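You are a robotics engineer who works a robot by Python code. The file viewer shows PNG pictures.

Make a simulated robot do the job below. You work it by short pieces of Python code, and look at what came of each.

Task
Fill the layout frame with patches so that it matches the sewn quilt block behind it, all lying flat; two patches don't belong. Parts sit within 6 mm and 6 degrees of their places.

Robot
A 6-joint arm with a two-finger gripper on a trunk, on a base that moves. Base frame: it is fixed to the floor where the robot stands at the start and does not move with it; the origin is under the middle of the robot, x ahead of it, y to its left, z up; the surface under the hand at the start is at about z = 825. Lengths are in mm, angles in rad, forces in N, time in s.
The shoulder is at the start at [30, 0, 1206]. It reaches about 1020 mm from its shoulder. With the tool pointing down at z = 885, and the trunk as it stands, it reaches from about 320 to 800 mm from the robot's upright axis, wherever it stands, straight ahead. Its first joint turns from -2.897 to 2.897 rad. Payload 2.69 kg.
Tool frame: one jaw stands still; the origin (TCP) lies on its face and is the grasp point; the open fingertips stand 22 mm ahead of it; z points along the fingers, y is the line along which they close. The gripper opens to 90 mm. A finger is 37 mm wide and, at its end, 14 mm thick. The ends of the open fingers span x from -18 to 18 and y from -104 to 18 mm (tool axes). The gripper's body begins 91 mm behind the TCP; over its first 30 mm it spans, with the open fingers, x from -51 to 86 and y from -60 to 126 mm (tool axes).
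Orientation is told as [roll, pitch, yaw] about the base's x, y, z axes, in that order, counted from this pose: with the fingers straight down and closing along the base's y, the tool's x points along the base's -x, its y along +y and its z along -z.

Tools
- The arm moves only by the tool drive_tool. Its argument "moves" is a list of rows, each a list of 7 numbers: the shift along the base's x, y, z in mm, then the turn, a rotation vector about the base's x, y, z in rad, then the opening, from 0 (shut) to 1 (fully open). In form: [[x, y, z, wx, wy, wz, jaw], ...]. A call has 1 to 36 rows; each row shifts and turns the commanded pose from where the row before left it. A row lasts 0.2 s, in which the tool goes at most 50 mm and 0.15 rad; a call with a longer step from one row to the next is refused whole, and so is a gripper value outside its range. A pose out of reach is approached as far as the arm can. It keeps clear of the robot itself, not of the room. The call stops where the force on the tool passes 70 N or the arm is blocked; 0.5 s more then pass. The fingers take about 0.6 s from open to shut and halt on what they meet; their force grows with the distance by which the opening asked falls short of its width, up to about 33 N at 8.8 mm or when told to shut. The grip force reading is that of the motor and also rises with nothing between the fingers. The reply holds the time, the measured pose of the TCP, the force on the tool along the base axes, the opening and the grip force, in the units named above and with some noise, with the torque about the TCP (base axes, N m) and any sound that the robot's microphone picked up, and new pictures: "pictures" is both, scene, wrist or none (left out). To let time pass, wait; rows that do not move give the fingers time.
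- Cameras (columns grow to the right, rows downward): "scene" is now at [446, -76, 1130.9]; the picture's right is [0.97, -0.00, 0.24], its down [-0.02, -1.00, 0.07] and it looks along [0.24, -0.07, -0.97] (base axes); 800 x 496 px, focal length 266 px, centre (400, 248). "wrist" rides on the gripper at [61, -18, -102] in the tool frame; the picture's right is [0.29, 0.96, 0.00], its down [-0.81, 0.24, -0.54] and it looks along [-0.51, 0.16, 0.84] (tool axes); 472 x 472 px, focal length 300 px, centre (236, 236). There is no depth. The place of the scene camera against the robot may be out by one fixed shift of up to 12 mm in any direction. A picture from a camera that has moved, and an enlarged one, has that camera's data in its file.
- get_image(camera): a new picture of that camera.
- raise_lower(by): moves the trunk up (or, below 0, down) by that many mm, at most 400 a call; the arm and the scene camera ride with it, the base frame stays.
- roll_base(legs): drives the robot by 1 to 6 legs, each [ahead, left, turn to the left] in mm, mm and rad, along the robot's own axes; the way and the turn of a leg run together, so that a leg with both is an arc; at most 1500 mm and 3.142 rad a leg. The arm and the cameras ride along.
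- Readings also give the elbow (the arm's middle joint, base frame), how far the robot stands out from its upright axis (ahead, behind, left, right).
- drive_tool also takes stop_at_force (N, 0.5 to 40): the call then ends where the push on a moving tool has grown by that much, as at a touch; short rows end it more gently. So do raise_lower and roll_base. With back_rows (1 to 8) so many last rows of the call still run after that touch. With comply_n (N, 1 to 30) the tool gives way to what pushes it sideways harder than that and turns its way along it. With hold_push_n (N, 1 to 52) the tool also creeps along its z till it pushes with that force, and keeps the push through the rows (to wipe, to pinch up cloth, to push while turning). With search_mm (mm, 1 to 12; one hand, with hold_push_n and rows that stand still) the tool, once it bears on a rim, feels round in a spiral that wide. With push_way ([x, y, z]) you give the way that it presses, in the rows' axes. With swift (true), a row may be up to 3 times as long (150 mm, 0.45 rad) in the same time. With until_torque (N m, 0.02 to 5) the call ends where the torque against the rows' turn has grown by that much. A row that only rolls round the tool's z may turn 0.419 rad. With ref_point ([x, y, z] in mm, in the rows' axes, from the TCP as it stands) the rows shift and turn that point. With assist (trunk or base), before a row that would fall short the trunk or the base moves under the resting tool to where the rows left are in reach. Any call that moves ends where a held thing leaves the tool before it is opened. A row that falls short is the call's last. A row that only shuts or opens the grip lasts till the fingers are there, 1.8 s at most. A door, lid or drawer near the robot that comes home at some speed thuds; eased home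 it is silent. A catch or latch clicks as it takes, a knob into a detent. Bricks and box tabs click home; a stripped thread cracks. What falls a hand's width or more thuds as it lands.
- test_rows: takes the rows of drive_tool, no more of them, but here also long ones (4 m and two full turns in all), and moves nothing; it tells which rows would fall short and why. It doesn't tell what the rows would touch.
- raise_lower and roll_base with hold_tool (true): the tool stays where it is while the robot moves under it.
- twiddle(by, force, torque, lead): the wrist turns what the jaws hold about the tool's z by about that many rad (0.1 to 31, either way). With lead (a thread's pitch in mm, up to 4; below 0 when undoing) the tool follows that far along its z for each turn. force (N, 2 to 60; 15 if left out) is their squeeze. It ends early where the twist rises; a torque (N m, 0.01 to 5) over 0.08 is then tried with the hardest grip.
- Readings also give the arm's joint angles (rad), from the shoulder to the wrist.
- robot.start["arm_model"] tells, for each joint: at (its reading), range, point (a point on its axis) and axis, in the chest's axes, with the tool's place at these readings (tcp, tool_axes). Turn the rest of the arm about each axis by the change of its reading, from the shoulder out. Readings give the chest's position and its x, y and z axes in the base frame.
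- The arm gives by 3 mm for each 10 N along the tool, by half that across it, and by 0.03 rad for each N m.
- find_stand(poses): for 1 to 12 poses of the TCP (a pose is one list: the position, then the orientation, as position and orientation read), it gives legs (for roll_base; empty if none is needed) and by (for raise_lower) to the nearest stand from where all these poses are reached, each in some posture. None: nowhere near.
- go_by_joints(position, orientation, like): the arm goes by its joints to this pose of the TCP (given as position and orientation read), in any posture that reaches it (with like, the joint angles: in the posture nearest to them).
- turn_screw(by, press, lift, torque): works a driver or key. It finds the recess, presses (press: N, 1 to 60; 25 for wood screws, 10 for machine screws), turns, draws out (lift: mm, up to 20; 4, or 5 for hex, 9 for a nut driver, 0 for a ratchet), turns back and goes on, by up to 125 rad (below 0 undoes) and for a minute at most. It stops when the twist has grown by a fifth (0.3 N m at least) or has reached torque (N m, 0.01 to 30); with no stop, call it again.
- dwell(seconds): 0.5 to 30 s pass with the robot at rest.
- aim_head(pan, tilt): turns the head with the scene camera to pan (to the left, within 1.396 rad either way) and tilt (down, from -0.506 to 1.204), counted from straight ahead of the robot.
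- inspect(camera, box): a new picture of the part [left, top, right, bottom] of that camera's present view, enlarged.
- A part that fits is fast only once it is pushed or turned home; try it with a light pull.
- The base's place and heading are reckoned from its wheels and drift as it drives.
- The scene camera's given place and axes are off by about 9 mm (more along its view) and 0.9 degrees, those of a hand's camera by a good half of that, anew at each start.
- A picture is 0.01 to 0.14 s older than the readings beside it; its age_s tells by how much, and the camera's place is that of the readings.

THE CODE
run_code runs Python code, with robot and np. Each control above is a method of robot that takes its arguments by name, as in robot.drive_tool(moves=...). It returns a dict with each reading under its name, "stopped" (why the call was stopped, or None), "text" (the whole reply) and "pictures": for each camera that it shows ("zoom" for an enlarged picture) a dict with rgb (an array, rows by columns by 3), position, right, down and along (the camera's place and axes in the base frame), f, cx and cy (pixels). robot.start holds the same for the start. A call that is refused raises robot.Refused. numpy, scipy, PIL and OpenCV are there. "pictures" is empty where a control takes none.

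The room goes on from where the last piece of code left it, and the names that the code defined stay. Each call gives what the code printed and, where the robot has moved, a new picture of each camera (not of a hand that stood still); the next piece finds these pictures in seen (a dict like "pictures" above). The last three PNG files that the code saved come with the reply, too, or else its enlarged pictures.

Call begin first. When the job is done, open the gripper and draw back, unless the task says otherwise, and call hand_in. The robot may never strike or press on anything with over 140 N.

Request:
begin()

```text
The code runs in /workdir/runs/start0.
time: 0.0
position: [417.9, -182.3, 1080.8]
orientation: [-0.001, 0.004, 0.001]
ft_force: [0.1, 0.6, -0.5]
ft_torque: [-0.01, 0.02, -0.03]
grip_width: 90.2
grasp_force: 0.1
joint angles: [0.44, 0.297, 0.0, 2.15, 0.0, 0.693, -0.442]
elbow: [169.4, -68.2, 1582.7]
trunk travel left (down, up): [-275.0, 265.0]
robot x, y, heading: [-1.6, 1.9, 0.0]
stands out: [482.0, 270.0, 270.0, 290.0]
chest position: [3.3, -0.7, 1205.6]
chest axes: [[1.0, 0.0, -0.0022], [0.0, 1.0, 0.0009], [0.0022, -0.0009, 1.0]]
head pan, tilt: [-0.239, 0.07]
at 0 s; pictures: scene, wrist
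```

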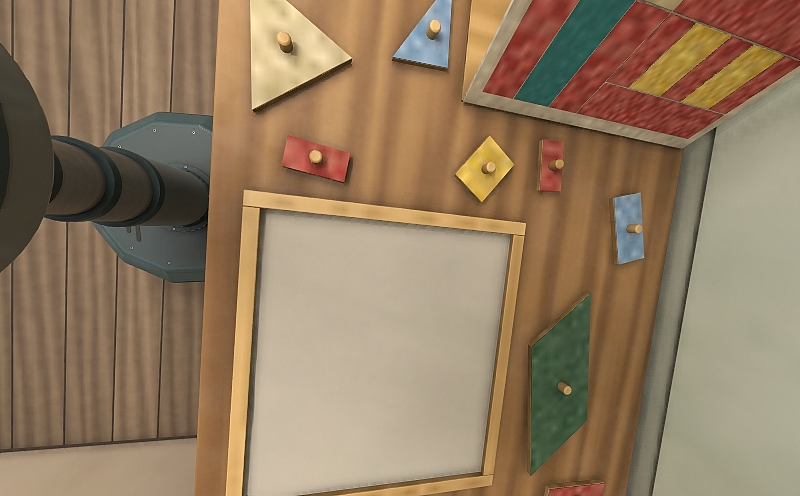

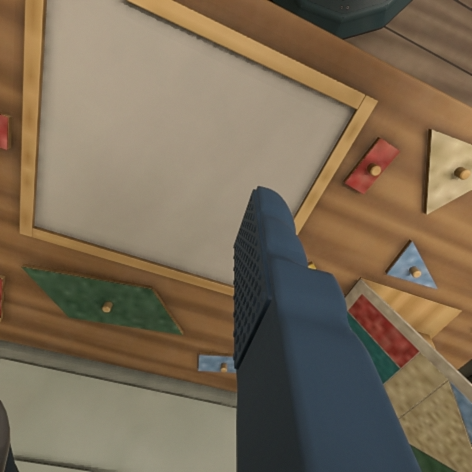

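```python
import pprint
for k,v in robot.start.items():
    if k!='pictures': print(k, v)
for c,p in robot.start['pictures'].items():
    print(c,{k:v for k,v in p.items() if k!='rgb'})
```

```text
stopped None
text time: 0.0
position: [417.9, -182.3, 1080.8]
orientation: [-0.001, 0.004, 0.001]
ft_force: [0.1, 0.6, -0.5]
ft_torque: [-0.01, 0.02, -0.03]
grip_width: 90.2
grasp_force: 0.1
joint angles: [0.44, 0.297, 0.0, 2.15, 0.0, 0.693, -0.442]
elbow: [169.4, -68.2, 1582.7]
trunk travel left (down, up): [-275.0, 265.0]
robot x, y, heading: [-1.6, 1.9, 0.0]
stands out: [482.0, 270.0, 270.0, 290.0]
chest position: [3.3, -0.7, 1205.6]
chest axes: [[1.0, 0.0, -0.0022], [0.0, 1.0, 0.0009], [0.0022, -0.0009, 1.0]]
head pan, tilt: [-0.239, 0.07]
time 0.0
position [417.9, -182.3, 1080.8]
orientation [-0.001, 0.004, 0.001]
ft_force [0.1, 0.6, -0.5]
ft_torque [-0.01, 0.02, -0.03]
grip_width 90.2
grasp_force 0.1
joint angles [0.44, 0.297, 0.0, 2.15, 0.0, 0.693, -0.442]
elbow [169.4, -68.2, 1582.7]
trunk travel left (down, up) [-275.0, 265.0]
robot x, y, heading [-1.6, 1.9, 0.0]
stands out [482.0, 270.0, 270.0, 290.0]
chest position [3.3, -0.7, 1205.6]
chest axes [[1.0, 0.0, -0.0022], [0.0, 1.0, 0.0009], [0.0022, -0.0009, 1.0]]
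head pan, tilt [-0.239, 0.07]
arm_model {'at': [0.44052, 0.29653, 0.0, 2.15025, 0.0007, 0.69377, -0.44104], 'range': [[-2.86234, 2.86234], [-1.46608, 2.05949], [0.0, 0.0], [0.03491, 2.56563], [-2.86234, 2.86234], [-2.00713, 2.00713], [-3.00197, 3.00197]], 'point': [[27.7, 0.9, -172.4], [27.3, 1.1, 0.7], [59.2, -14.0, 117.2], [167.8, -65.2, 377.5], [264.8, -111.0, 311.0], [412.7, -180.7, 115.9], [413.0, -180.7, 45.9]], 'axis': [[0.0022, -0.0009, -1.0], [0.4264, 0.9045, 0.0002], [0.0, 0.0, 0.0], [0.4264, 0.9045, 0.0002], [0.5809, -0.2738, -0.7665], [0.4269, 0.9043, 0.0006], [0.0035, -0.001, -1.0]], 'slides': [False, False, False, False, False, False, False], 'tcp': [413.6, -180.9, -122.1], 'tool_axes': [[-1.0, 0.0, -0.0035], [0.0, 1.0, -0.001], [0.0035, -0.001, -1.0]]}
scene {'position': array([ 446. ,  -76. , 1130.9]), 'right': array([ 9.717e-01, -2.000e-04,  2.363e-01]), 'down': array([-0.0167, -0.9976,  0.0676]), 'along': array([ 0.2357, -0.0696, -0.9693]), 'f': 265.9, 'cx': 400.0, 'cy': 248.0, 'age_s': 0.114}
wrist {'position': array([ 357.5, -200.2, 1182.6]), 'right': array([-2.879e-01,  9.576e-01,  5.000e-04]), 'down': array([0.8089, 0.2429, 0.5355]), 'along': array([ 0.5127,  0.1546, -0.8445]), 'f': 299.7, 'cx': 236.0, 'cy': 236.0, 'age_s': 0.105}
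at 0 s; pictures: none, as the robot has not moved
```

```python
from PIL import Image, ImageDraw
import cv2, pickle
PICS={}
def keep(name,p,save=True):
    PICS[name]=p
    if save: Image.fromarray(np.asarray(p['rgb']).astype(np.uint8)).save(name+'.png')
    return p
def info(p): return {k:(np.round(v,4).tolist() if hasattr(v,'__len__') else v) for k,v in p.items() if k!='rgb'}
keep('s0',robot.start['pictures']['scene'],False); keep('w0',robot.start['pictures']['wrist'],False)
r=robot.aim_head(pan=-0.5,tilt=-0.5)
print(r['text']); keep('s1',r['pictures']['scene']); print(info(PICS['s1']))
r=robot.aim_head(pan=-0.3,tilt=0.7)
print(r['text']); keep('s2',r['pictures']['scene']); print(info(PICS['s2']))
```

```text
time: 1.4
position: [418.1, -182.3, 1080.6]
orientation: [0.001, 0.004, 0.001]
ft_force: [-0.3, 0.1, 0.4]
ft_torque: [-0.01, -0.02, -0.02]
grip_width: 90.2
grasp_force: 0.0
joint angles: [0.44, 0.298, 0.0, 2.149, 0.002, 0.695, -0.442]
elbow: [173.8, -67.4, 1582.8]
trunk travel left (down, up): [-275.0, 265.0]
robot x, y, heading: [-1.6, 1.9, 0.0]
stands out: [492.0, 270.0, 270.0, 290.0]
chest position: [3.3, -0.6, 1205.6]
chest axes: [[1.0, 0.0, -0.0022], [0.0, 1.0, 0.0009], [0.0022, -0.0009, 1.0]]
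head pan, tilt: [-0.501, -0.497]
{'position': [461.4, -16.1, 1165.7], 'right': [0.8783, -0.0008, 0.4781], 'down': [0.2283, -0.8779, -0.4209], 'along': [0.4201, 0.4788, -0.7709], 'f': 265.9, 'cx': 400.0, 'cy': 248.0, 'age_s': 0.093}
time: 3.2
position: [418.1, -182.3, 1080.5]
orientation: [0.001, 0.004, 0.001]
ft_force: [0.2, -0.6, 0.8]
ft_torque: [-0.01, 0.03, 0.02]
grip_width: 90.2
grasp_force: 0.0
joint angles: [0.44, 0.298, 0.0, 2.149, 0.002, 0.695, -0.442]
elbow: [173.8, -67.4, 1582.8]
trunk travel left (down, up): [-275.0, 265.0]
robot x, y, heading: [-1.6, 1.9, 0.0]
stands out: [488.0, 270.0, 270.0, 290.0]
chest position: [3.3, -0.7, 1205.6]
chest axes: [[1.0, 0.0, -0.0022], [0.0, 1.0, 0.0009], [0.0022, -0.0009, 1.0]]
head pan, tilt: [-0.298, 0.698]
{'position': [449.3, -147.5, 1144.2], 'right': [0.9561, -0.0005, 0.2929], 'down': [-0.1883, -0.767, 0.6134], 'along': [0.2243, -0.6417, -0.7335], 'f': 265.9, 'cx': 400.0, 'cy': 248.0, 'age_s': 0.091}
at 3 s; pictures: scene, wrist, s1.png, s2.png
```

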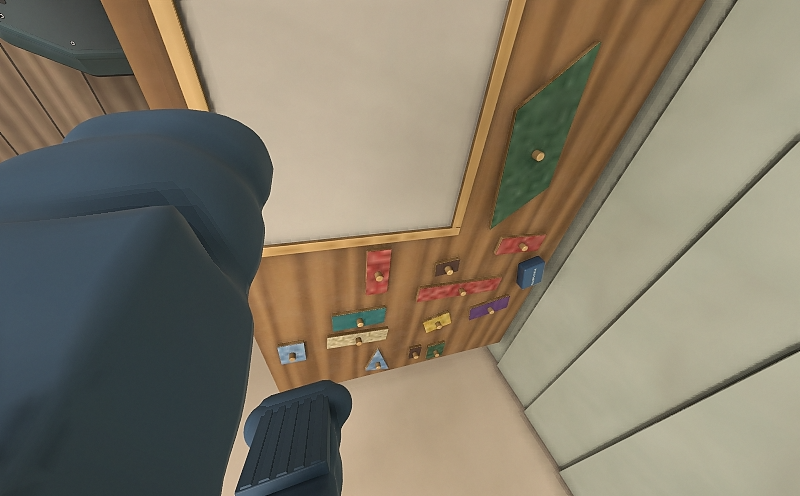

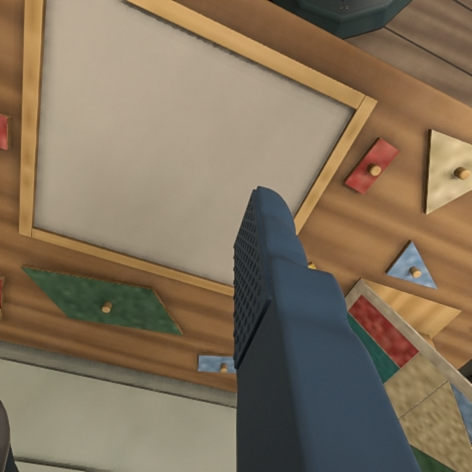

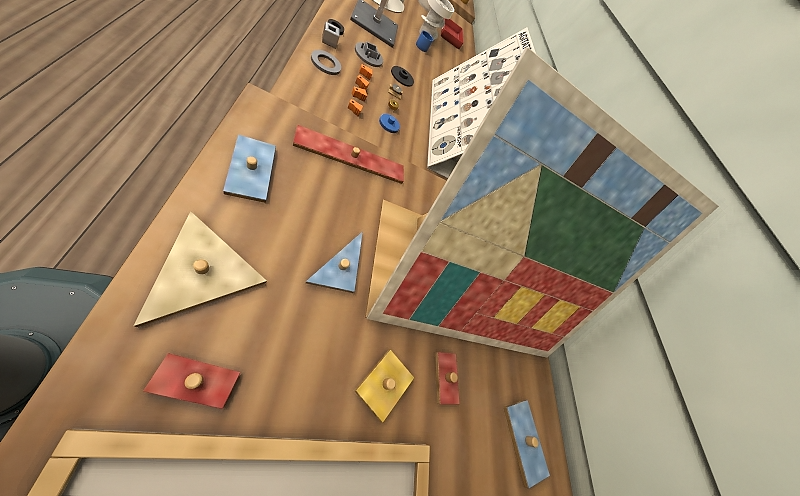

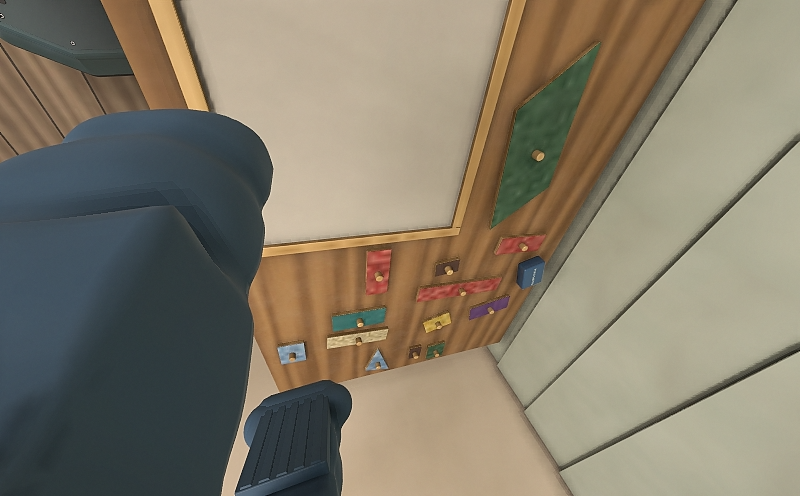

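```python
r=robot.aim_head(pan=-0.6,tilt=-0.5)
keep('s3',r['pictures']['scene'],False); print(info(PICS['s3']))
z=robot.inspect(camera='scene',box=[300,30,720,400])
print(z.keys()); p=z['pictures']['zoom']; print(info(p), p['rgb'].shape); keep('z_block',p)
```

```text
{'position': [468.7, -15.9, 1170.4], 'right': [0.8272, -0.0009, 0.562], 'down': [0.2696, -0.8767, -0.3983], 'along': [0.493, 0.481, -0.7249], 'f': 265.9, 'cx': 400.0, 'cy': 248.0, 'age_s': 0.089}
dict_keys(['stopped', 'text', '1.34 times; it has an f, cx and cy of its own', 'pictures'])
{'position': [468.7, -15.9, 1170.4], 'right': [0.8272, -0.0009, 0.562], 'down': [0.2696, -0.8767, -0.3983], 'along': [0.493, 0.481, -0.7249], 'f': 356.5, 'cx': 263.8, 'cy': 292.2, 'age_s': 0.089} (496, 800, 3)
at 5 s; pictures: scene, wrist, z_block.png
```

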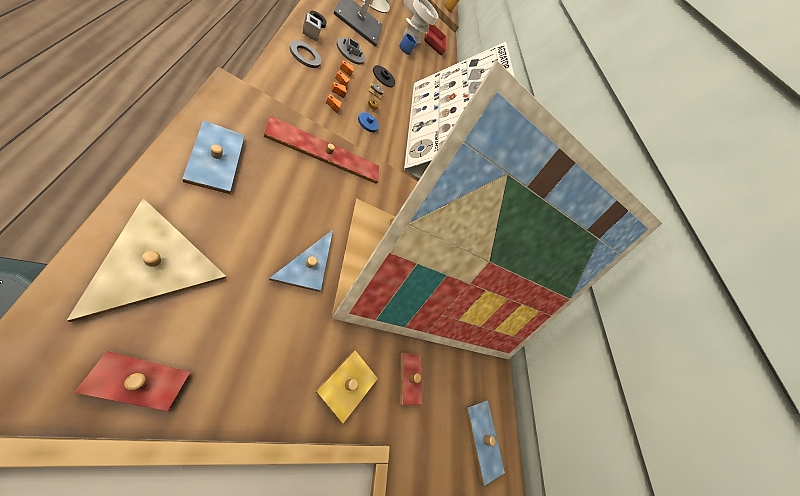

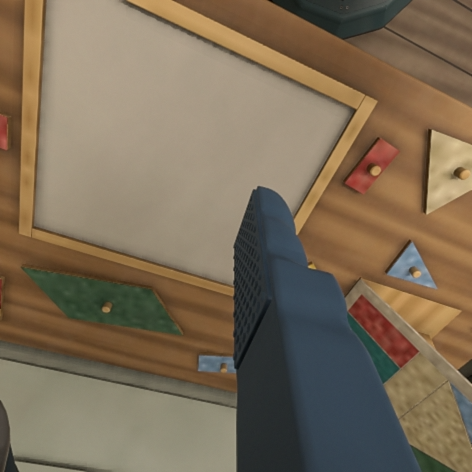

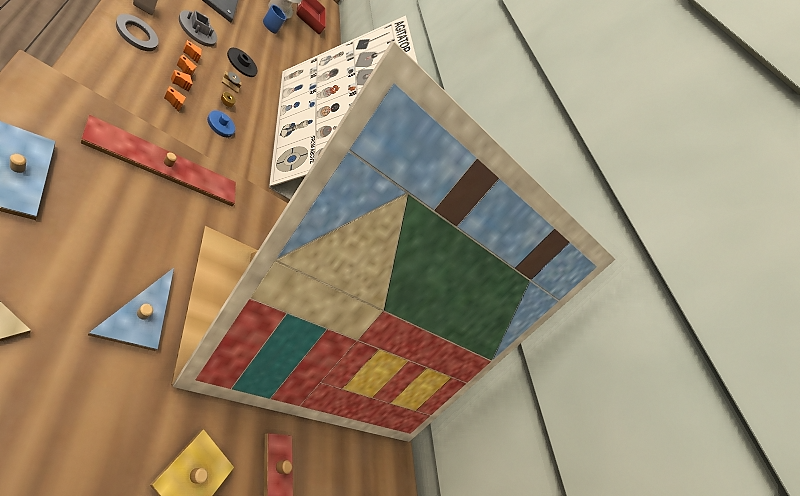

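```python
def ray(p,u,v):
    d=np.array(p['along'])+np.array(p['right'])*(u-p['cx'])/p['f']+np.array(p['down'])*(v-p['cy'])/p['f']
    return d/np.linalg.norm(d)
def onz(p,u,v,z):
    d=ray(p,u,v); o=np.array(p['position']); return o+d*(z-o[2])/d[2]
def proj(p,P):
    P=np.asarray(P,float)-np.array(p['position'])
    w=P@np.array(p['along'])
    return np.stack([p['cx']+p['f']*(P@np.array(p['right']))/w, p['cy']+p['f']*(P@np.array(p['down']))/w],-1)
def mosaic(cam,box,scale,W=None,H=None):
    # high-res composite picture of box, as a camera dict
    W,H=(800,496) if cam=='scene' else (472,472)
    tw,th=W/scale,H/scale
    l,t,r_,b=box
    nx=int(np.ceil((r_-l)/tw*1.04)); ny=int(np.ceil((b-t)/th*1.04))
    base=robot.get_image(camera=cam)['pictures'][cam]
    out=dict(base); out['f']=base['f']*scale; out['cx']=(base['cx']-l)*scale; out['cy']=(base['cy']-t)*scale
    OW,OH=int((r_-l)*scale),int((b-t)*scale)
    acc=np.zeros((OH,OW,3),np.float32); cnt=np.zeros((OH,OW),np.float32)
    xs=np.linspace(l,max(l,r_-tw),nx); ys=np.linspace(t,max(t,b-th),ny)
    for x in xs:
        for y in ys:
            x=min(x,W-tw); y=min(y,H-th)
            z=robot.inspect(camera=cam,box=[int(round(x)),int(round(y)),int(round(x+tw)),int(round(y+th))])['pictures']['zoom']
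            s=out['f']/z['f']
            M=np.array([[s,0,out['cx']-s*z['cx']+0.5*s-0.5],[0,s,out['cy']-s*z['cy']+0.5*s-0.5]])
            im=cv2.warpAffine(z['rgb'].astype(np.float32),M,(OW,OH),flags=cv2.INTER_LINEAR)
            m=cv2.warpAffine(np.ones(z['rgb'].shape[:2],np.float32),M,(OW,OH),flags=cv2.INTER_LINEAR)
            acc+=im; cnt+=m
    out['rgb']=np.clip(acc/np.maximum(cnt,1e-3)[...,None],0,255).astype(np.uint8)
    return out
import time
t0=time.time()
mb=mosaic('scene',[320,50,680,370],3); keep('m_block',mb); print(time.time()-t0, info(mb))
```

```text
8.70646333694458 {'position': [468.7, -15.9, 1170.4], 'right': [0.8272, -0.0009, 0.562], 'down': [0.2696, -0.8767, -0.3983], 'along': [0.493, 0.481, -0.7249], 'f': 797.6999999999999, 'cx': 240.0, 'cy': 594.0, 'age_s': 0.089}
at 5 s; pictures: m_block.png
```

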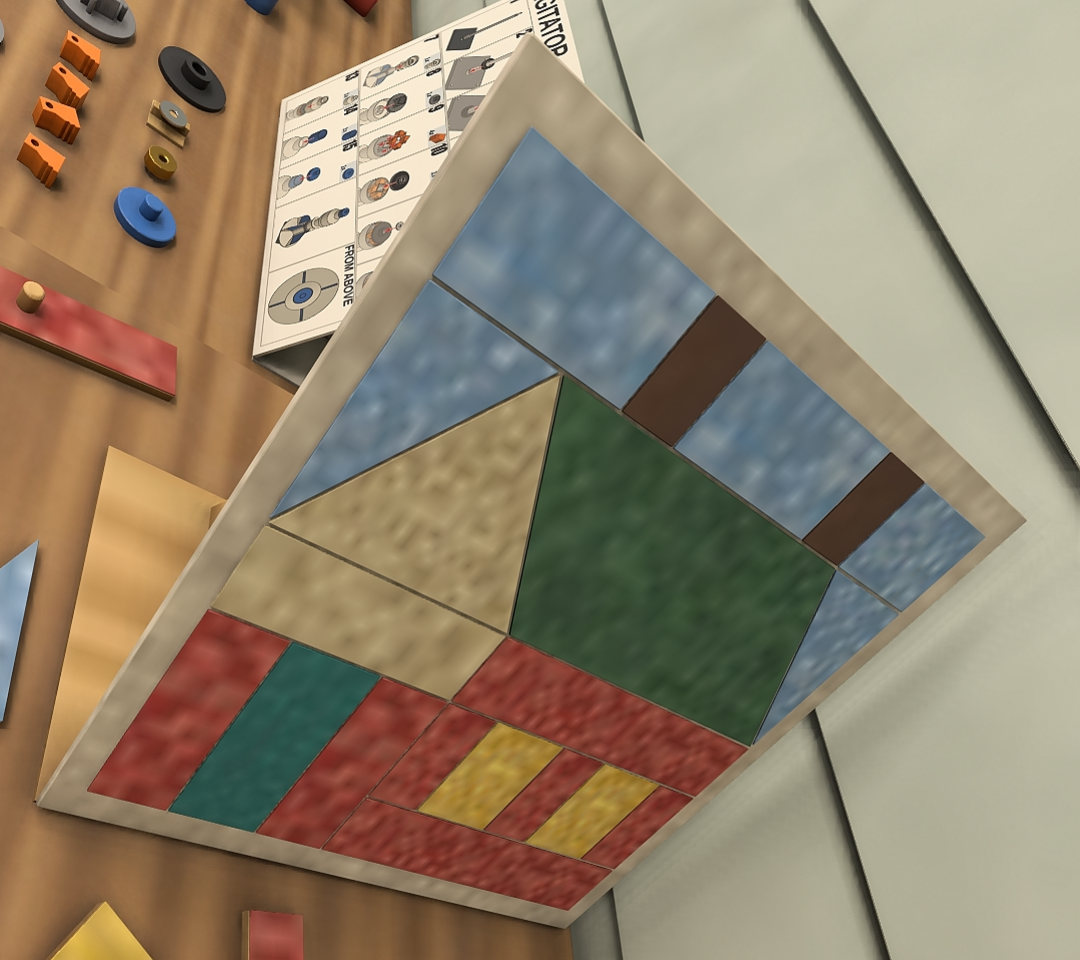

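```python
src=np.float32([[532,128],[985,537],[567,910],[87,791]])
dst=np.float32([[50,50],[950,50],[950,950],[50,950]])
Hb=cv2.getPerspectiveTransform(src,dst)
im=cv2.warpPerspective(mb['rgb'],Hb,(1000,1000),flags=cv2.INTER_CUBIC)
Image.fromarray(im).save('block_rect.png')
# pose of block
K=np.array([[mb['f'],0,mb['cx']],[0,mb['f'],mb['cy']],[0,0,1]])
obj=np.float32([[0,1,0],[1,1,0],[1,0,0],[0,0,0]])
ok,rv,tv=cv2.solvePnP(obj,src,K,None,flags=cv2.SOLVEPNP_IPPE)
Rc=np.array([mb['right'],mb['down'],mb['along']]).T
Rb=Rc@cv2.Rodrigues(rv)[0]; tb=Rc@tv.ravel()
print(Rb,tb, cv2.projectPoints(obj,rv,tv,K,None)[0].reshape(-1,2))
s=(825+15-mb['position'][2])/tb[2]; print(s, mb['position']+s*tb)
for o in obj: print(mb['position']+s*(tb+Rb@o))
```

```text
[[ 0.98729903 -0.00162935 -0.1588426 ]
 [-0.14053379  0.4568067  -0.87837497]
 [ 0.0741183   0.88954854  0.45075135]] [ 0.50960781  0.34187625 -1.1436516 ] [[ 509.48865   143.9215  ]
 [1004.4883    525.2449  ]
 [ 555.52924   917.56903 ]
 [  98.105385  781.9194  ]]
288.89917281748524 [615.92527491  82.86776645 840.        ]
[ 615.45455701  214.83884541 1096.98983685]
[ 900.68442972  174.23875085 1118.40255196]
[901.15514762  42.26767189 861.41271511]
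[615.92527491  82.86776645 840.        ]
at 5 s; pictures: block_rect.png
```

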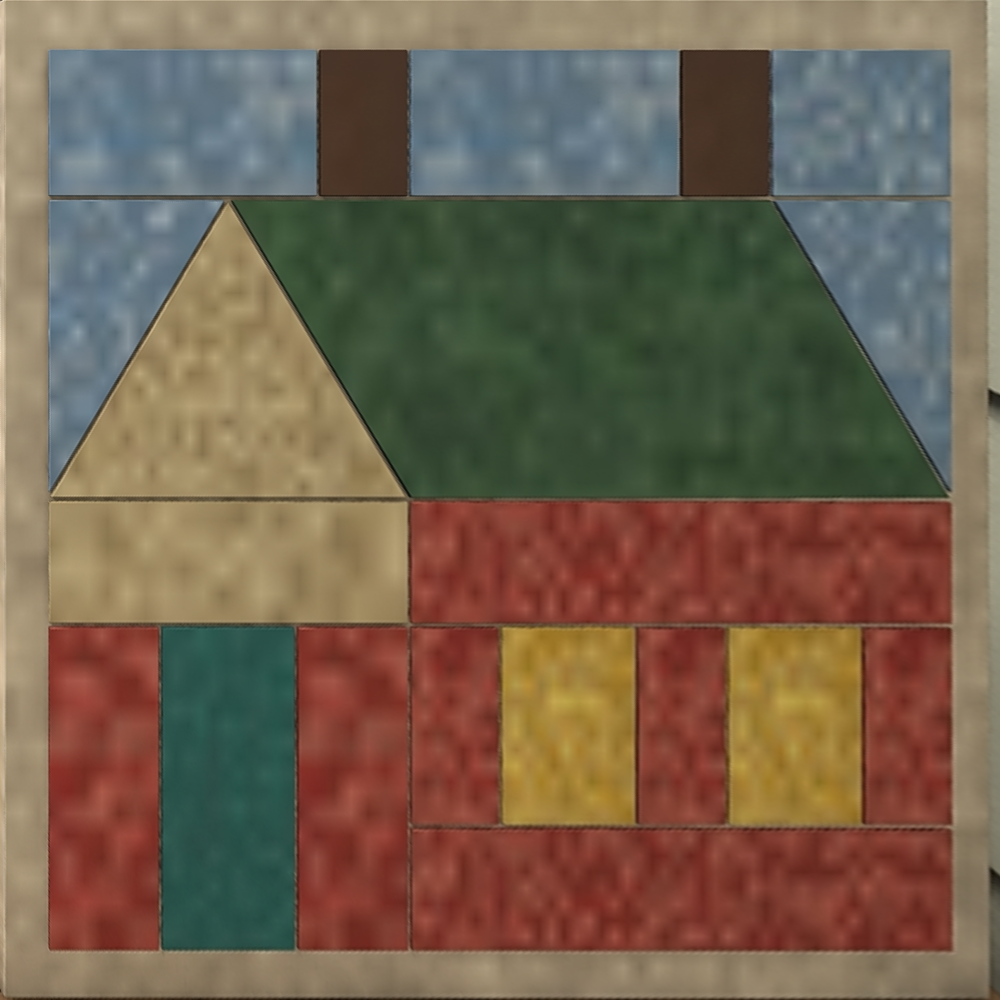

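```python
r=robot.raise_lower(by=250); print(r['text'])
r=robot.aim_head(pan=-0.25,tilt=0.0); keep('s4',r['pictures']['scene'],False); print(info(PICS['s4']))
```

```text
time: 8.6
position: [418.9, -183.0, 1329.8]
orientation: [0.001, 0.004, 0.001]
ft_force: [-0.3, 0.2, 0.1]
ft_torque: [0.0, -0.02, 0.02]
grip_width: 90.2
grasp_force: 0.0
joint angles: [0.442, 0.293, 0.0, 2.149, 0.002, 0.698, -0.443]
elbow: [167.7, -64.5, 1830.2]
trunk travel left (down, up): [-525.0, 15.0]
robot x, y, heading: [-1.6, 1.9, 0.0]
stands out: [496.0, 270.0, 270.0, 290.0]
chest position: [4.3, -1.5, 1454.1]
chest axes: [[1.0, 0.0, -0.0022], [0.0, 1.0, 0.0009], [0.0022, -0.0009, 1.0]]
head pan, tilt: [-0.599, -0.501]
{'position': [447.0, -68.3, 1382.4], 'right': [0.9696, -0.0004, 0.2445], 'down': [0.0001, -1.0, -0.0019], 'along': [0.2445, 0.0019, -0.9696], 'f': 265.9, 'cx': 400.0, 'cy': 248.0, 'age_s': 0.098}
at 10 s; pictures: scene, wrist
```

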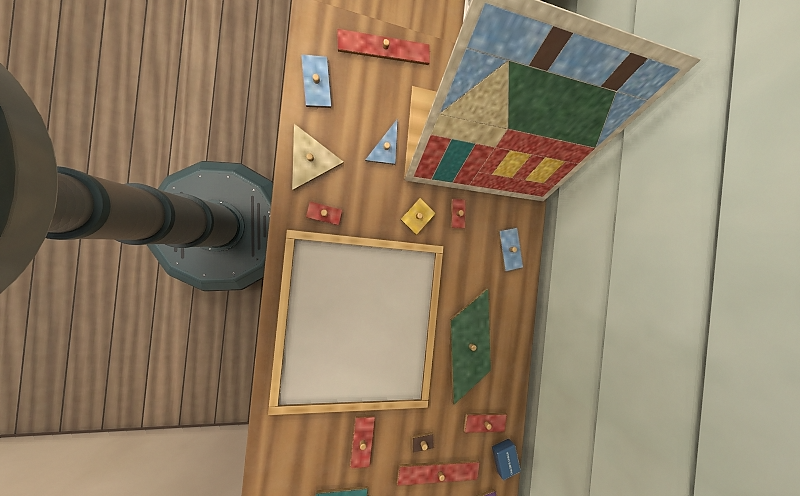

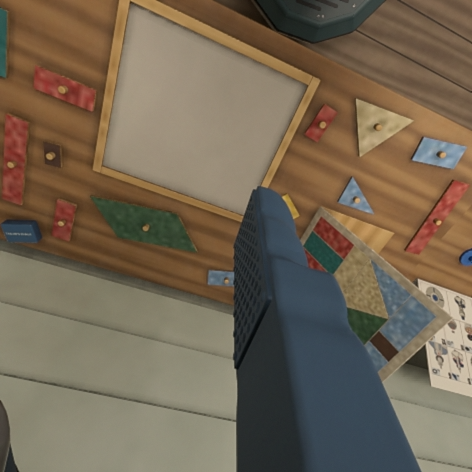

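```python
def ortho(p,x0,x1,y0,y1,z,s=1.0):
    # image: right=+x, up=+y
    xs=x0+(np.arange(int((x1-x0)*s))+0.5)/s; ys=y1-(np.arange(int((y1-y0)*s))+0.5)/s
    X,Y=np.meshgrid(xs,ys); P=np.stack([X,Y,np.full_like(X,z)],-1)
    uv=proj(p,P).astype(np.float32)-0.5
    w=(P-np.array(p['position']))@np.array(p['along'])
    uv[w<=1]=-1000
    return cv2.remap(np.asarray(p['rgb']),uv[...,0],uv[...,1],cv2.INTER_CUBIC)
def grid(im,x0,x1,y0,y1,s,step=50):
    I=Image.fromarray(im); d=ImageDraw.Draw(I,'RGBA')
    for x in range(int(np.ceil(x0/step))*step,int(x1)+1,step):
        d.line([((x-x0)*s,0),((x-x0)*s,I.size[1])],fill=(255,255,255,60)); d.text(((x-x0)*s+2,2),str(x),fill=(255,255,0))
    for y in range(int(np.ceil(y0/step))*step,int(y1)+1,step):
        d.line([(0,(y1-y)*s),(I.size[0],(y1-y)*s)],fill=(255,255,255,60)); d.text((2,(y1-y)*s+2),str(y),fill=(255,255,0))
    return I
m1=keep('m1',mosaic('scene',[230,0,570,496],3),False)
r=robot.aim_head(pan=-0.25,tilt=0.5); keep('s5',r['pictures']['scene'],False); print(info(PICS['s5']))
grid(ortho(m1,280,950,-700,500,830,1.2),280,950,-700,500,1.2).save('o1.png')
```

```text
{'position': [446.5, -126.3, 1384.4], 'right': [0.9697, -0.0004, 0.2444], 'down': [-0.117, -0.8789, 0.4624], 'along': [0.2146, -0.4769, -0.8523], 'f': 265.9, 'cx': 400.0, 'cy': 248.0, 'age_s': 0.094}
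at 11 s; pictures: scene, wrist, o1.png
```

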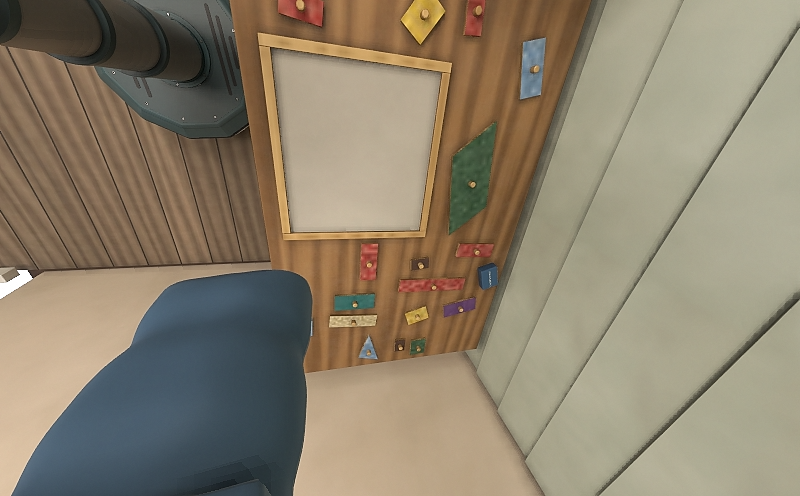

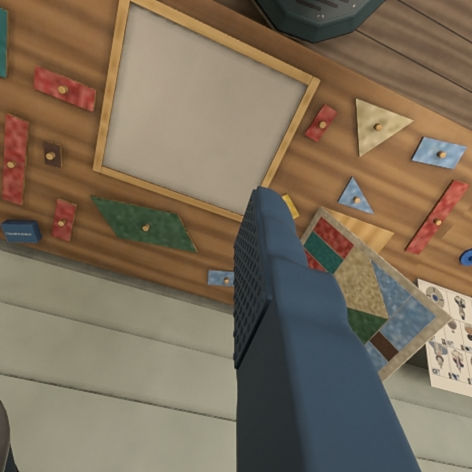

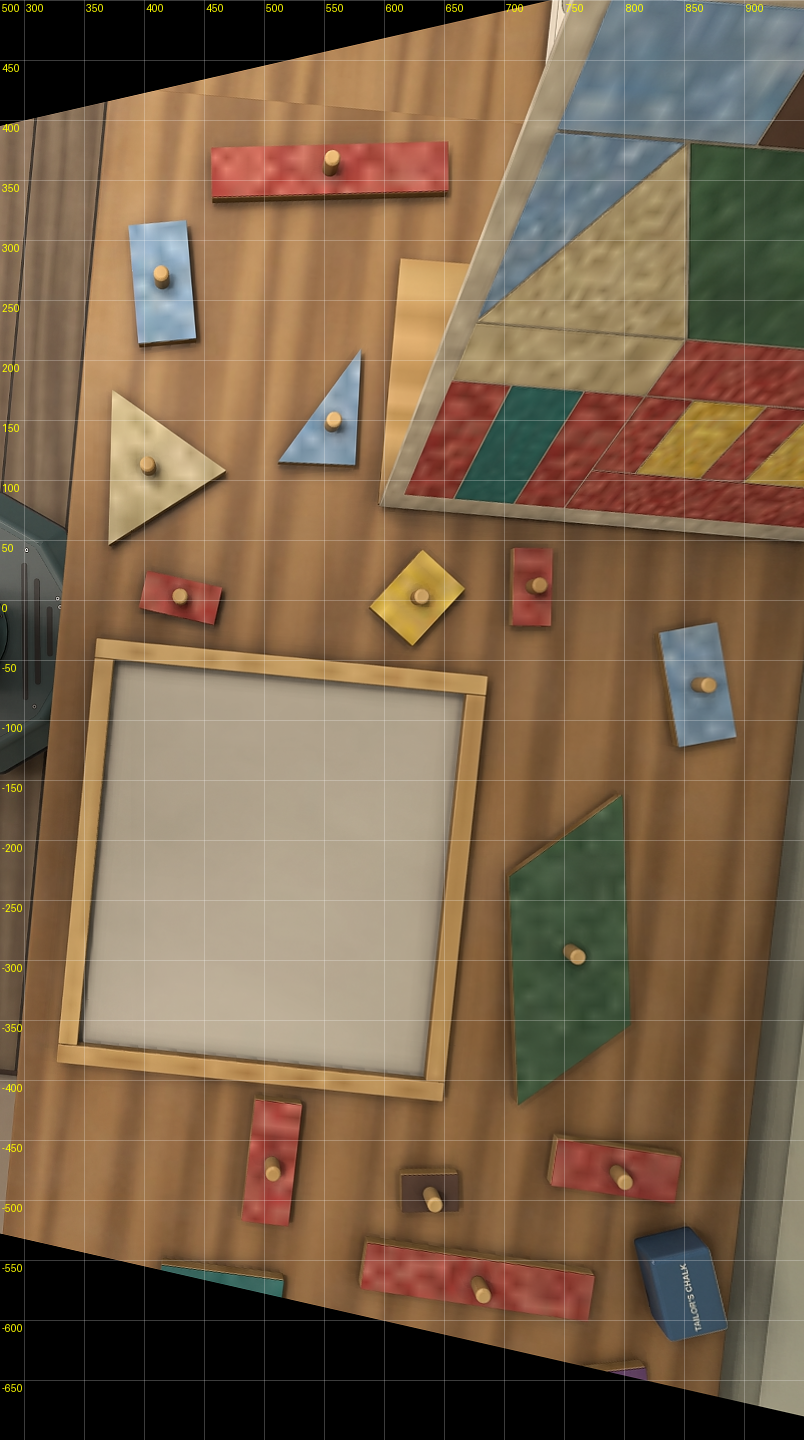

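```python
import datetime; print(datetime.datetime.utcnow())
m2=keep('m2',mosaic('scene',[270,200,520,390],5),False)
grid(ortho(m2,250,950,-950,-350,830,1.4),250,950,-950,-350,1.4).save('o2.png')
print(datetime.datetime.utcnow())
```

```text
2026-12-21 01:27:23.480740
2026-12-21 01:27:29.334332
at 11 s; pictures: o2.png
```

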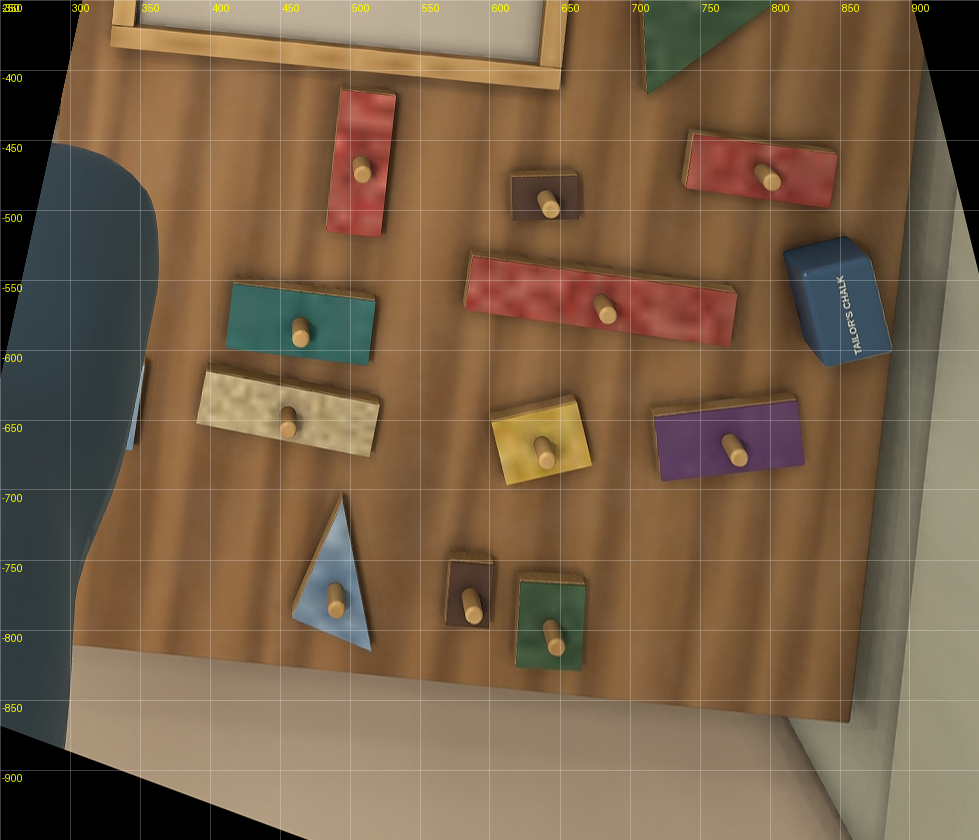

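```python
for mv in ([[0,300,0,0,0,0,1]],[[-100,-200,0,0,0,0,1]],[[0,-300,0,0,0,0,1]],[[0,0,-200,0,0,0,1],[0,300,0,0,0,0,1]],[[150,0,0,0,0,0,1]]):
    r=robot.test_rows(moves=mv); print(mv, r['text'])
```

```text
[[0, 300, 0, 0, 0, 0, 1]] every row is in reach
[[-100, -200, 0, 0, 0, 0, 1]] every row is in reach
[[0, -300, 0, 0, 0, 0, 1]] every row is in reach
[[0, 0, -200, 0, 0, 0, 1], [0, 300, 0, 0, 0, 0, 1]] every row is in reach
[[150, 0, 0, 0, 0, 0, 1]] every row is in reach
at 11 s; pictures: scene, wrist
```

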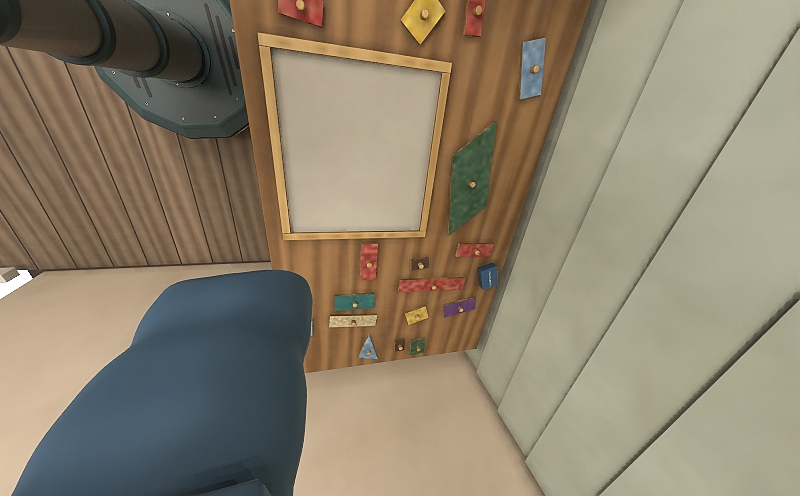

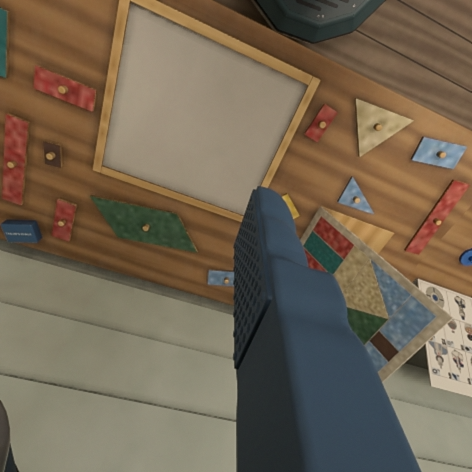

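```python
from scipy.spatial.transform import Rotation as Rot
R0=np.diag([-1.,1.,-1.])
def Rof(o): return Rot.from_euler('xyz',o).as_matrix()@R0
def Ryaw(a): return Rot.from_euler('z',a).as_matrix()@R0
ST={'jaw':1.0,'last':None}
def upd(r):
    if 'position' in r: ST['last']=r
    return r
def state():
    return upd(robot.drive_tool(moves=[[0,0,0,0,0,0,ST['jaw']]]))
def short(r):
    return 't=%.1f pos=%s ori=%s F=%s grip=%.1f/%.1fN stopped=%s'%(r['time'],r['position'],r['orientation'],r['ft_force'],r['grip_width'],r['grasp_force'],r['stopped'])
def rows_for(d,w,jaw,step=40,rstep=0.12,ease=True):
    d=np.array(d,float); w=np.array(w,float)
    n=max(1,int(np.ceil(max(np.linalg.norm(d)/step,np.linalg.norm(w)/rstep))))
    if ease and n>=2:
        wt=np.array([0.35,0.7]+[1]*(n-1)+[0.7,0.35]); wt=wt/wt.sum()
    else: wt=np.ones(n)/n
    return [list(map(float,np.r_[d*k,w*k,jaw])) for k in wt]
def rel(d,w=(0,0,0),jaw=None,step=40,rstep=0.12,**kw):
    if jaw is not None: ST['jaw']=jaw
    rows=rows_for(d,w,ST['jaw'],step,rstep)
    for i in range(0,len(rows),36):
        r=upd(robot.drive_tool(moves=rows[i:i+36],**kw))
        if r['stopped']: print('STOPPED',r['stopped']); break
    return r
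r=rel([0,-280,-100],pictures='both'); print(r['text'])
```

```text
time: 14.7
position: [419.5, -463.0, 1232.3]
orientation: [0.001, 0.004, 0.001]
ft_force: [0.1, 0.1, 0.3]
ft_torque: [-0.02, 0.01, -0.02]
grip_width: 90.2
grasp_force: 0.0
joint angles: [0.873, 0.775, 0.0, 1.604, 0.0, 0.761, -0.873]
elbow: [229.9, -238.1, 1719.1]
joints allow a turn about the tool's z of: [3.84, -2.094]
trunk travel left (down, up): [-525.0, 15.0]
robot x, y, heading: [-1.6, 1.9, 0.0]
stands out: [484.0, 270.0, 270.0, 570.0]
chest position: [3.6, -4.5, 1453.8]
chest axes: [[1.0, 0.0, -0.0024], [0.0, 1.0, 0.0025], [0.0024, -0.0025, 1.0]]
head pan, tilt: [-0.25, 0.499]
at 15 s; pictures: scene, wrist
```

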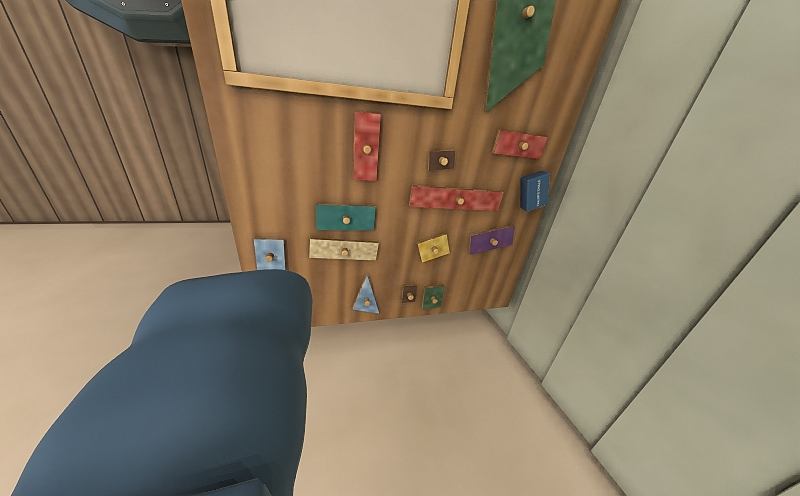

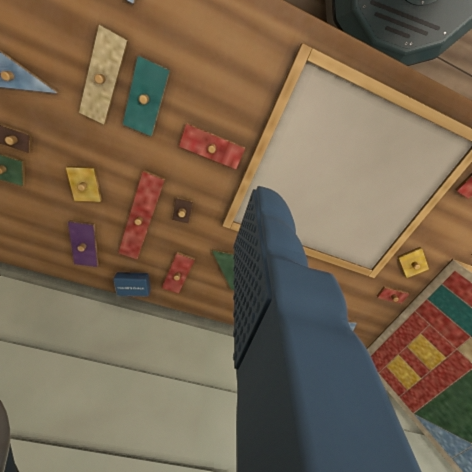

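```python
def intool(p,r):
    R=Rof(r['orientation']); t=np.array(r['position'])
    return np.round(R.T@(p['position']-t),2), np.round(R.T@np.array([p['right'],p['down'],p['along']]).T,4)
for c in ('scene','wrist'): print(c,info(r['pictures'][c]),intool(r['pictures'][c],r))
r=rel([-60,-60,0],[0,0,-0.8],pictures='both'); print(r['text'])
for c in ('scene','wrist'): print(c,info(r['pictures'][c]),intool(r['pictures'][c],r))
```

```text
scene {'position': [446.1, -405.4, 1286.4], 'right': [0.9696, -0.0004, 0.2447], 'down': [-0.1171, -0.8788, 0.4626], 'along': [0.2149, -0.4772, -0.8521], 'f': 265.9, 'cx': 400.0, 'cy': 248.0, 'age_s': 0.104} (array([-26.44,  57.63, -54.15]), array([[-0.9686,  0.1198, -0.2178],
       [-0.0011, -0.8782, -0.4783],
       [-0.2486, -0.463 ,  0.8508]]))
wrist {'position': [357.4, -480.3, 1334.7], 'right': [-0.2878, 0.9577, 0.0016], 'down': [0.808, 0.2419, 0.5372], 'along': [0.514, 0.1559, -0.8435], 'f': 299.7, 'cx': 236.0, 'cy': 236.0, 'age_s': 0.095} (array([  62.53,  -17.14, -102.17]), array([[ 2.868e-01, -8.061e-01, -5.175e-01],
       [ 9.580e-01,  2.416e-01,  1.545e-01],
       [ 5.000e-04, -5.402e-01,  8.416e-01]]))
time: 17.0
position: [357.5, -522.2, 1232.7]
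orientation: [0.0, 0.006, -0.801]
ft_force: [0.4, -0.1, -0.5]
ft_torque: [-0.02, -0.06, 0.0]
grip_width: 90.2
grasp_force: 0.0
joint angles: [1.011, 0.801, 0.0, 1.55, -0.002, 0.791, -0.208]
elbow: [198.7, -270.4, 1710.3]
joints allow a turn about the tool's z of: [3.142, -2.793]
trunk travel left (down, up): [-525.0, 15.0]
robot x, y, heading: [-1.6, 1.9, 0.0]
stands out: [471.0, 270.0, 270.0, 610.0]
chest position: [3.7, -4.0, 1453.7]
chest axes: [[1.0, 0.0, -0.0021], [0.0, 1.0, 0.0029], [0.0021, -0.0029, 1.0]]
head pan, tilt: [-0.25, 0.499]
scene {'position': [418.4, -502.9, 1285.7], 'right': [0.6756, -0.6964, 0.2421], 'down': [-0.7108, -0.528, 0.4648], 'along': [-0.1959, -0.4861, -0.8517], 'f': 265.9, 'cx': 400.0, 'cy': 248.0, 'age_s': 0.108} (array([-28.21,  57.16, -53.17]), array([[-9.688e-01,  1.184e-01, -2.178e-01],
       [ 4.000e-04, -8.779e-01, -4.790e-01],
       [-2.479e-01, -4.641e-01,  8.504e-01]]))
wrist {'position': [303.5, -492.1, 1334.0], 'right': [0.4873, 0.8732, 0.0008], 'down': [0.7392, -0.4129, 0.532], 'along': [0.4649, -0.2586, -0.8467], 'f': 299.7, 'cx': 236.0, 'cy': 236.0, 'age_s': 0.099} (array([  59.8 ,  -17.83, -100.94]), array([[ 2.878e-01, -8.078e-01, -5.143e-01],
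       [ 9.576e-01,  2.434e-01,  1.538e-01],
       [ 9.000e-04, -5.369e-01,  8.436e-01]]))
at 17 s; pictures: scene, wrist
```

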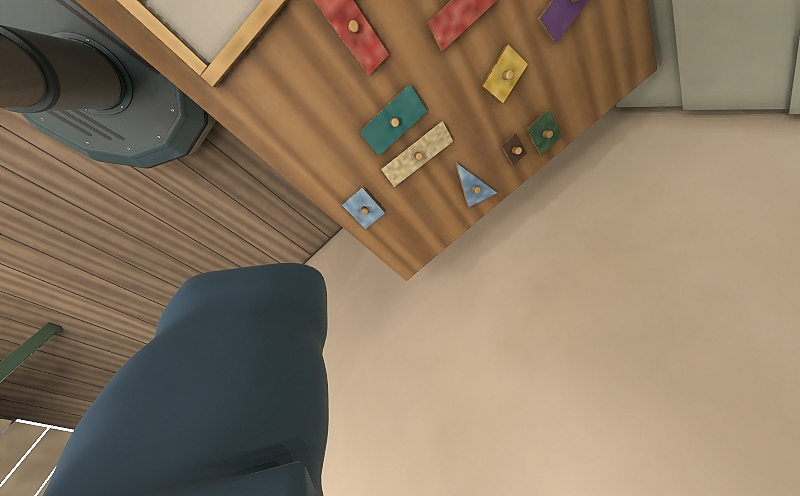

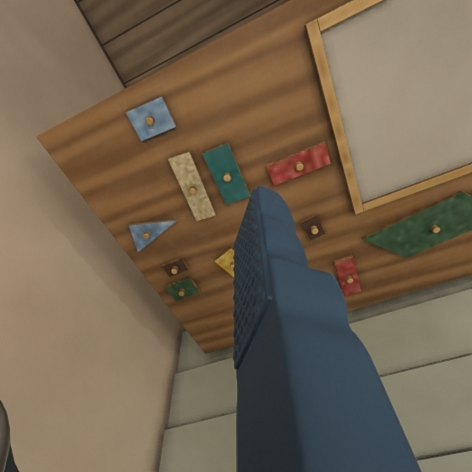

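```python
r=rel([60,340,100],[0,0,0.8])
print(robot.test_rows(moves=[[130,460,0,0,0,0,1]])['text'])
r=rel([130,460,0]); 
r=upd(robot.aim_head(pan=-0.4,tilt=0.15)); print(r['text']); keep('s6',r['pictures']['scene'],False)
```

```text
every row is in reach
time: 25.5
position: [547.8, 278.6, 1331.6]
orientation: [-0.001, -0.002, 0.002]
ft_force: [0.1, -0.5, -0.4]
ft_torque: [-0.01, 0.0, -0.01]
grip_width: 90.2
grasp_force: 0.1
joint angles: [-0.496, 0.597, 0.0, 1.623, -0.002, 0.916, 0.496]
elbow: [259.4, 123.2, 1764.8]
trunk travel left (down, up): [-525.0, 15.0]
robot x, y, heading: [-1.6, 1.9, 0.0]
stands out: [621.0, 270.0, 404.0, 270.0]
chest position: [4.9, 2.2, 1454.4]
chest axes: [[1.0, 0.0, -0.003], [0.0, 1.0, -0.0014], [0.003, 0.0014, 1.0]]
head pan, tilt: [-0.398, 0.15]
at 25 s; pictures: scene, wrist
```

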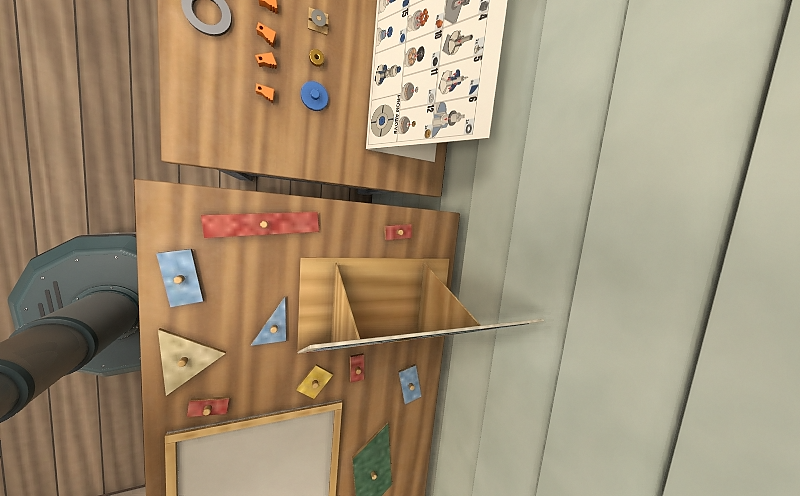

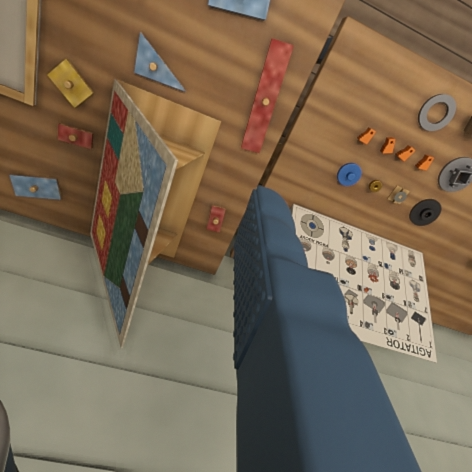

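```python
m3=keep('m3',mosaic('scene',[120,100,560,496],3),False)
grid(ortho(m3,300,1050,-150,550,830,1.3),300,1050,-150,550,1.3).save('o3.png')
obj=np.float32([[0,295,0],[325,295,0],[325,0,0],[0,0,0]])
ok,rv,tv=cv2.solvePnP(obj,src,K,None,flags=cv2.SOLVEPNP_IPPE)
Rb=Rc@cv2.Rodrigues(rv)[0]; tb=Rc@tv.ravel()+mb['position']
print(Rb,tb, cv2.projectPoints(obj,rv,tv,K,None)[0].reshape(-1,2)-src)
for o in [[-18,-18,0],[343,-18,0],[343,313,0],[-18,313,0]]: print(tb+Rb@o)
```

```text
[[ 0.9963397   0.03160134 -0.07938229]
 [-0.08478661  0.47782928 -0.87433124]
 [ 0.01042916  0.87787289  0.47874557]] [609.91246996  77.44854151 843.29905749] [[-1.6669312   1.2249146 ]
 [ 1.3092041  -0.8078613 ]
 [-0.79693604  0.53759766]
 [ 0.82761383 -0.70721436]]
[591.40953121  70.37377339 827.30962064]
[951.08816455  39.76580797 831.07454685]
[ 961.54820721  197.92730002 1121.65047304]
[ 601.86957387  228.53526544 1117.88554683]
at 25 s; pictures: o3.png
```

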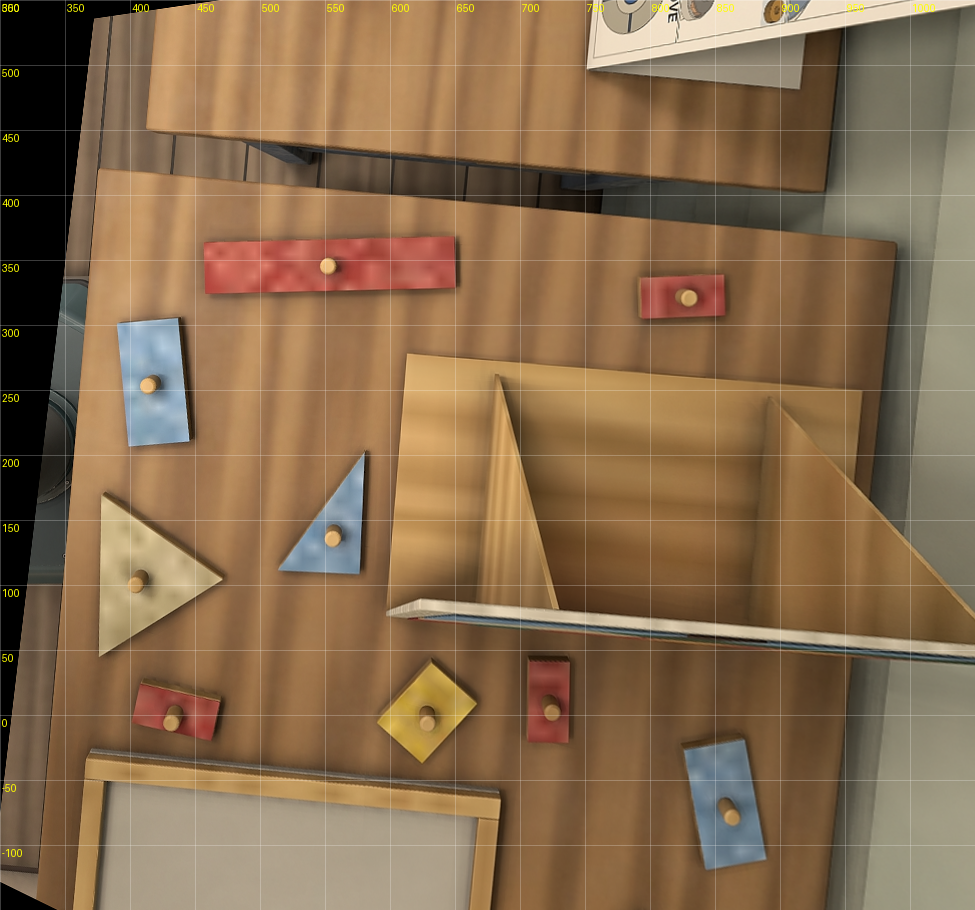

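```python
r=rel([-70,-500,0])
r=robot.raise_lower(by=-250); upd(r); print(short(r))
for i in range(6):
    r=upd(robot.drive_tool(moves=[[0,0,0,0,0,0,1]],pictures='both'))
    print(r['position'],r['orientation'],r['pictures']['wrist']['position'],r['pictures']['wrist']['along'],r['pictures']['scene']['position'],r['joint angles'])
for i in range(3):
    p=robot.get_image(camera='wrist')['pictures']['wrist']; print(info(p))
```

```text
t=33.5 pos=[477.8, -221.6, 1082.0] ori=[0.002, -0.002, 0.002] F=[0.3, -0.1, 0.1] grip=90.2/0.1N stopped=None
[477.7, -221.5, 1081.8] [0.002, -0.002, 0.002] [ 416.5 -240.3 1184.9] [ 0.5148  0.1547 -0.8433] [ 522.3 -123.4 1137.2] [0.461, 0.428, 0.0, 1.937, 0.002, 0.773, -0.464]
[477.7, -221.6, 1081.7] [0.002, -0.002, 0.002] [ 416.5 -240.3 1184.8] [ 0.5148  0.1547 -0.8433] [ 522.3 -123.4 1137.1] [0.461, 0.428, 0.0, 1.937, 0.003, 0.773, -0.464]
[477.7, -221.6, 1081.7] [0.002, -0.002, 0.002] [ 416.5 -240.3 1184.7] [ 0.5148  0.1547 -0.8433] [ 522.3 -123.4 1137.1] [0.461, 0.428, 0.0, 1.937, 0.003, 0.773, -0.464]
[477.7, -221.6, 1081.7] [0.002, -0.002, 0.002] [ 416.5 -240.3 1184.7] [ 0.5148  0.1547 -0.8433] [ 522.3 -123.4 1137.1] [0.461, 0.428, 0.0, 1.937, 0.003, 0.773, -0.464]
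[477.7, -221.6, 1081.6] [0.002, -0.002, 0.002] [ 416.5 -240.3 1184.7] [ 0.5148  0.1547 -0.8433] [ 522.3 -123.4 1137. ] [0.461, 0.428, 0.0, 1.937, 0.002, 0.773, -0.464]
[477.7, -221.6, 1081.6] [0.002, -0.002, 0.002] [ 416.5 -240.3 1184.7] [ 0.5148  0.1547 -0.8433] [ 522.3 -123.4 1137. ] [0.461, 0.428, 0.0, 1.937, 0.003, 0.773, -0.464]
{'position': [416.5, -240.3, 1184.7], 'right': [-0.2883, 0.9575, -0.0004], 'down': [0.8074, 0.2433, 0.5376], 'along': [0.5148, 0.1547, -0.8433], 'f': 299.7, 'cx': 236.0, 'cy': 236.0, 'age_s': 0.082}
{'position': [416.5, -240.3, 1184.7], 'right': [-0.2883, 0.9575, -0.0004], 'down': [0.8074, 0.2433, 0.5376], 'along': [0.5148, 0.1547, -0.8433], 'f': 299.7, 'cx': 236.0, 'cy': 236.0, 'age_s': 0.082}
{'position': [416.5, -240.3, 1184.7], 'right': [-0.2883, 0.9575, -0.0004], 'down': [0.8074, 0.2433, 0.5376], 'along': [0.5148, 0.1547, -0.8433], 'f': 299.7, 'cx': 236.0, 'cy': 236.0, 'age_s': 0.082}
at 35 s; pictures: scene, wrist
```

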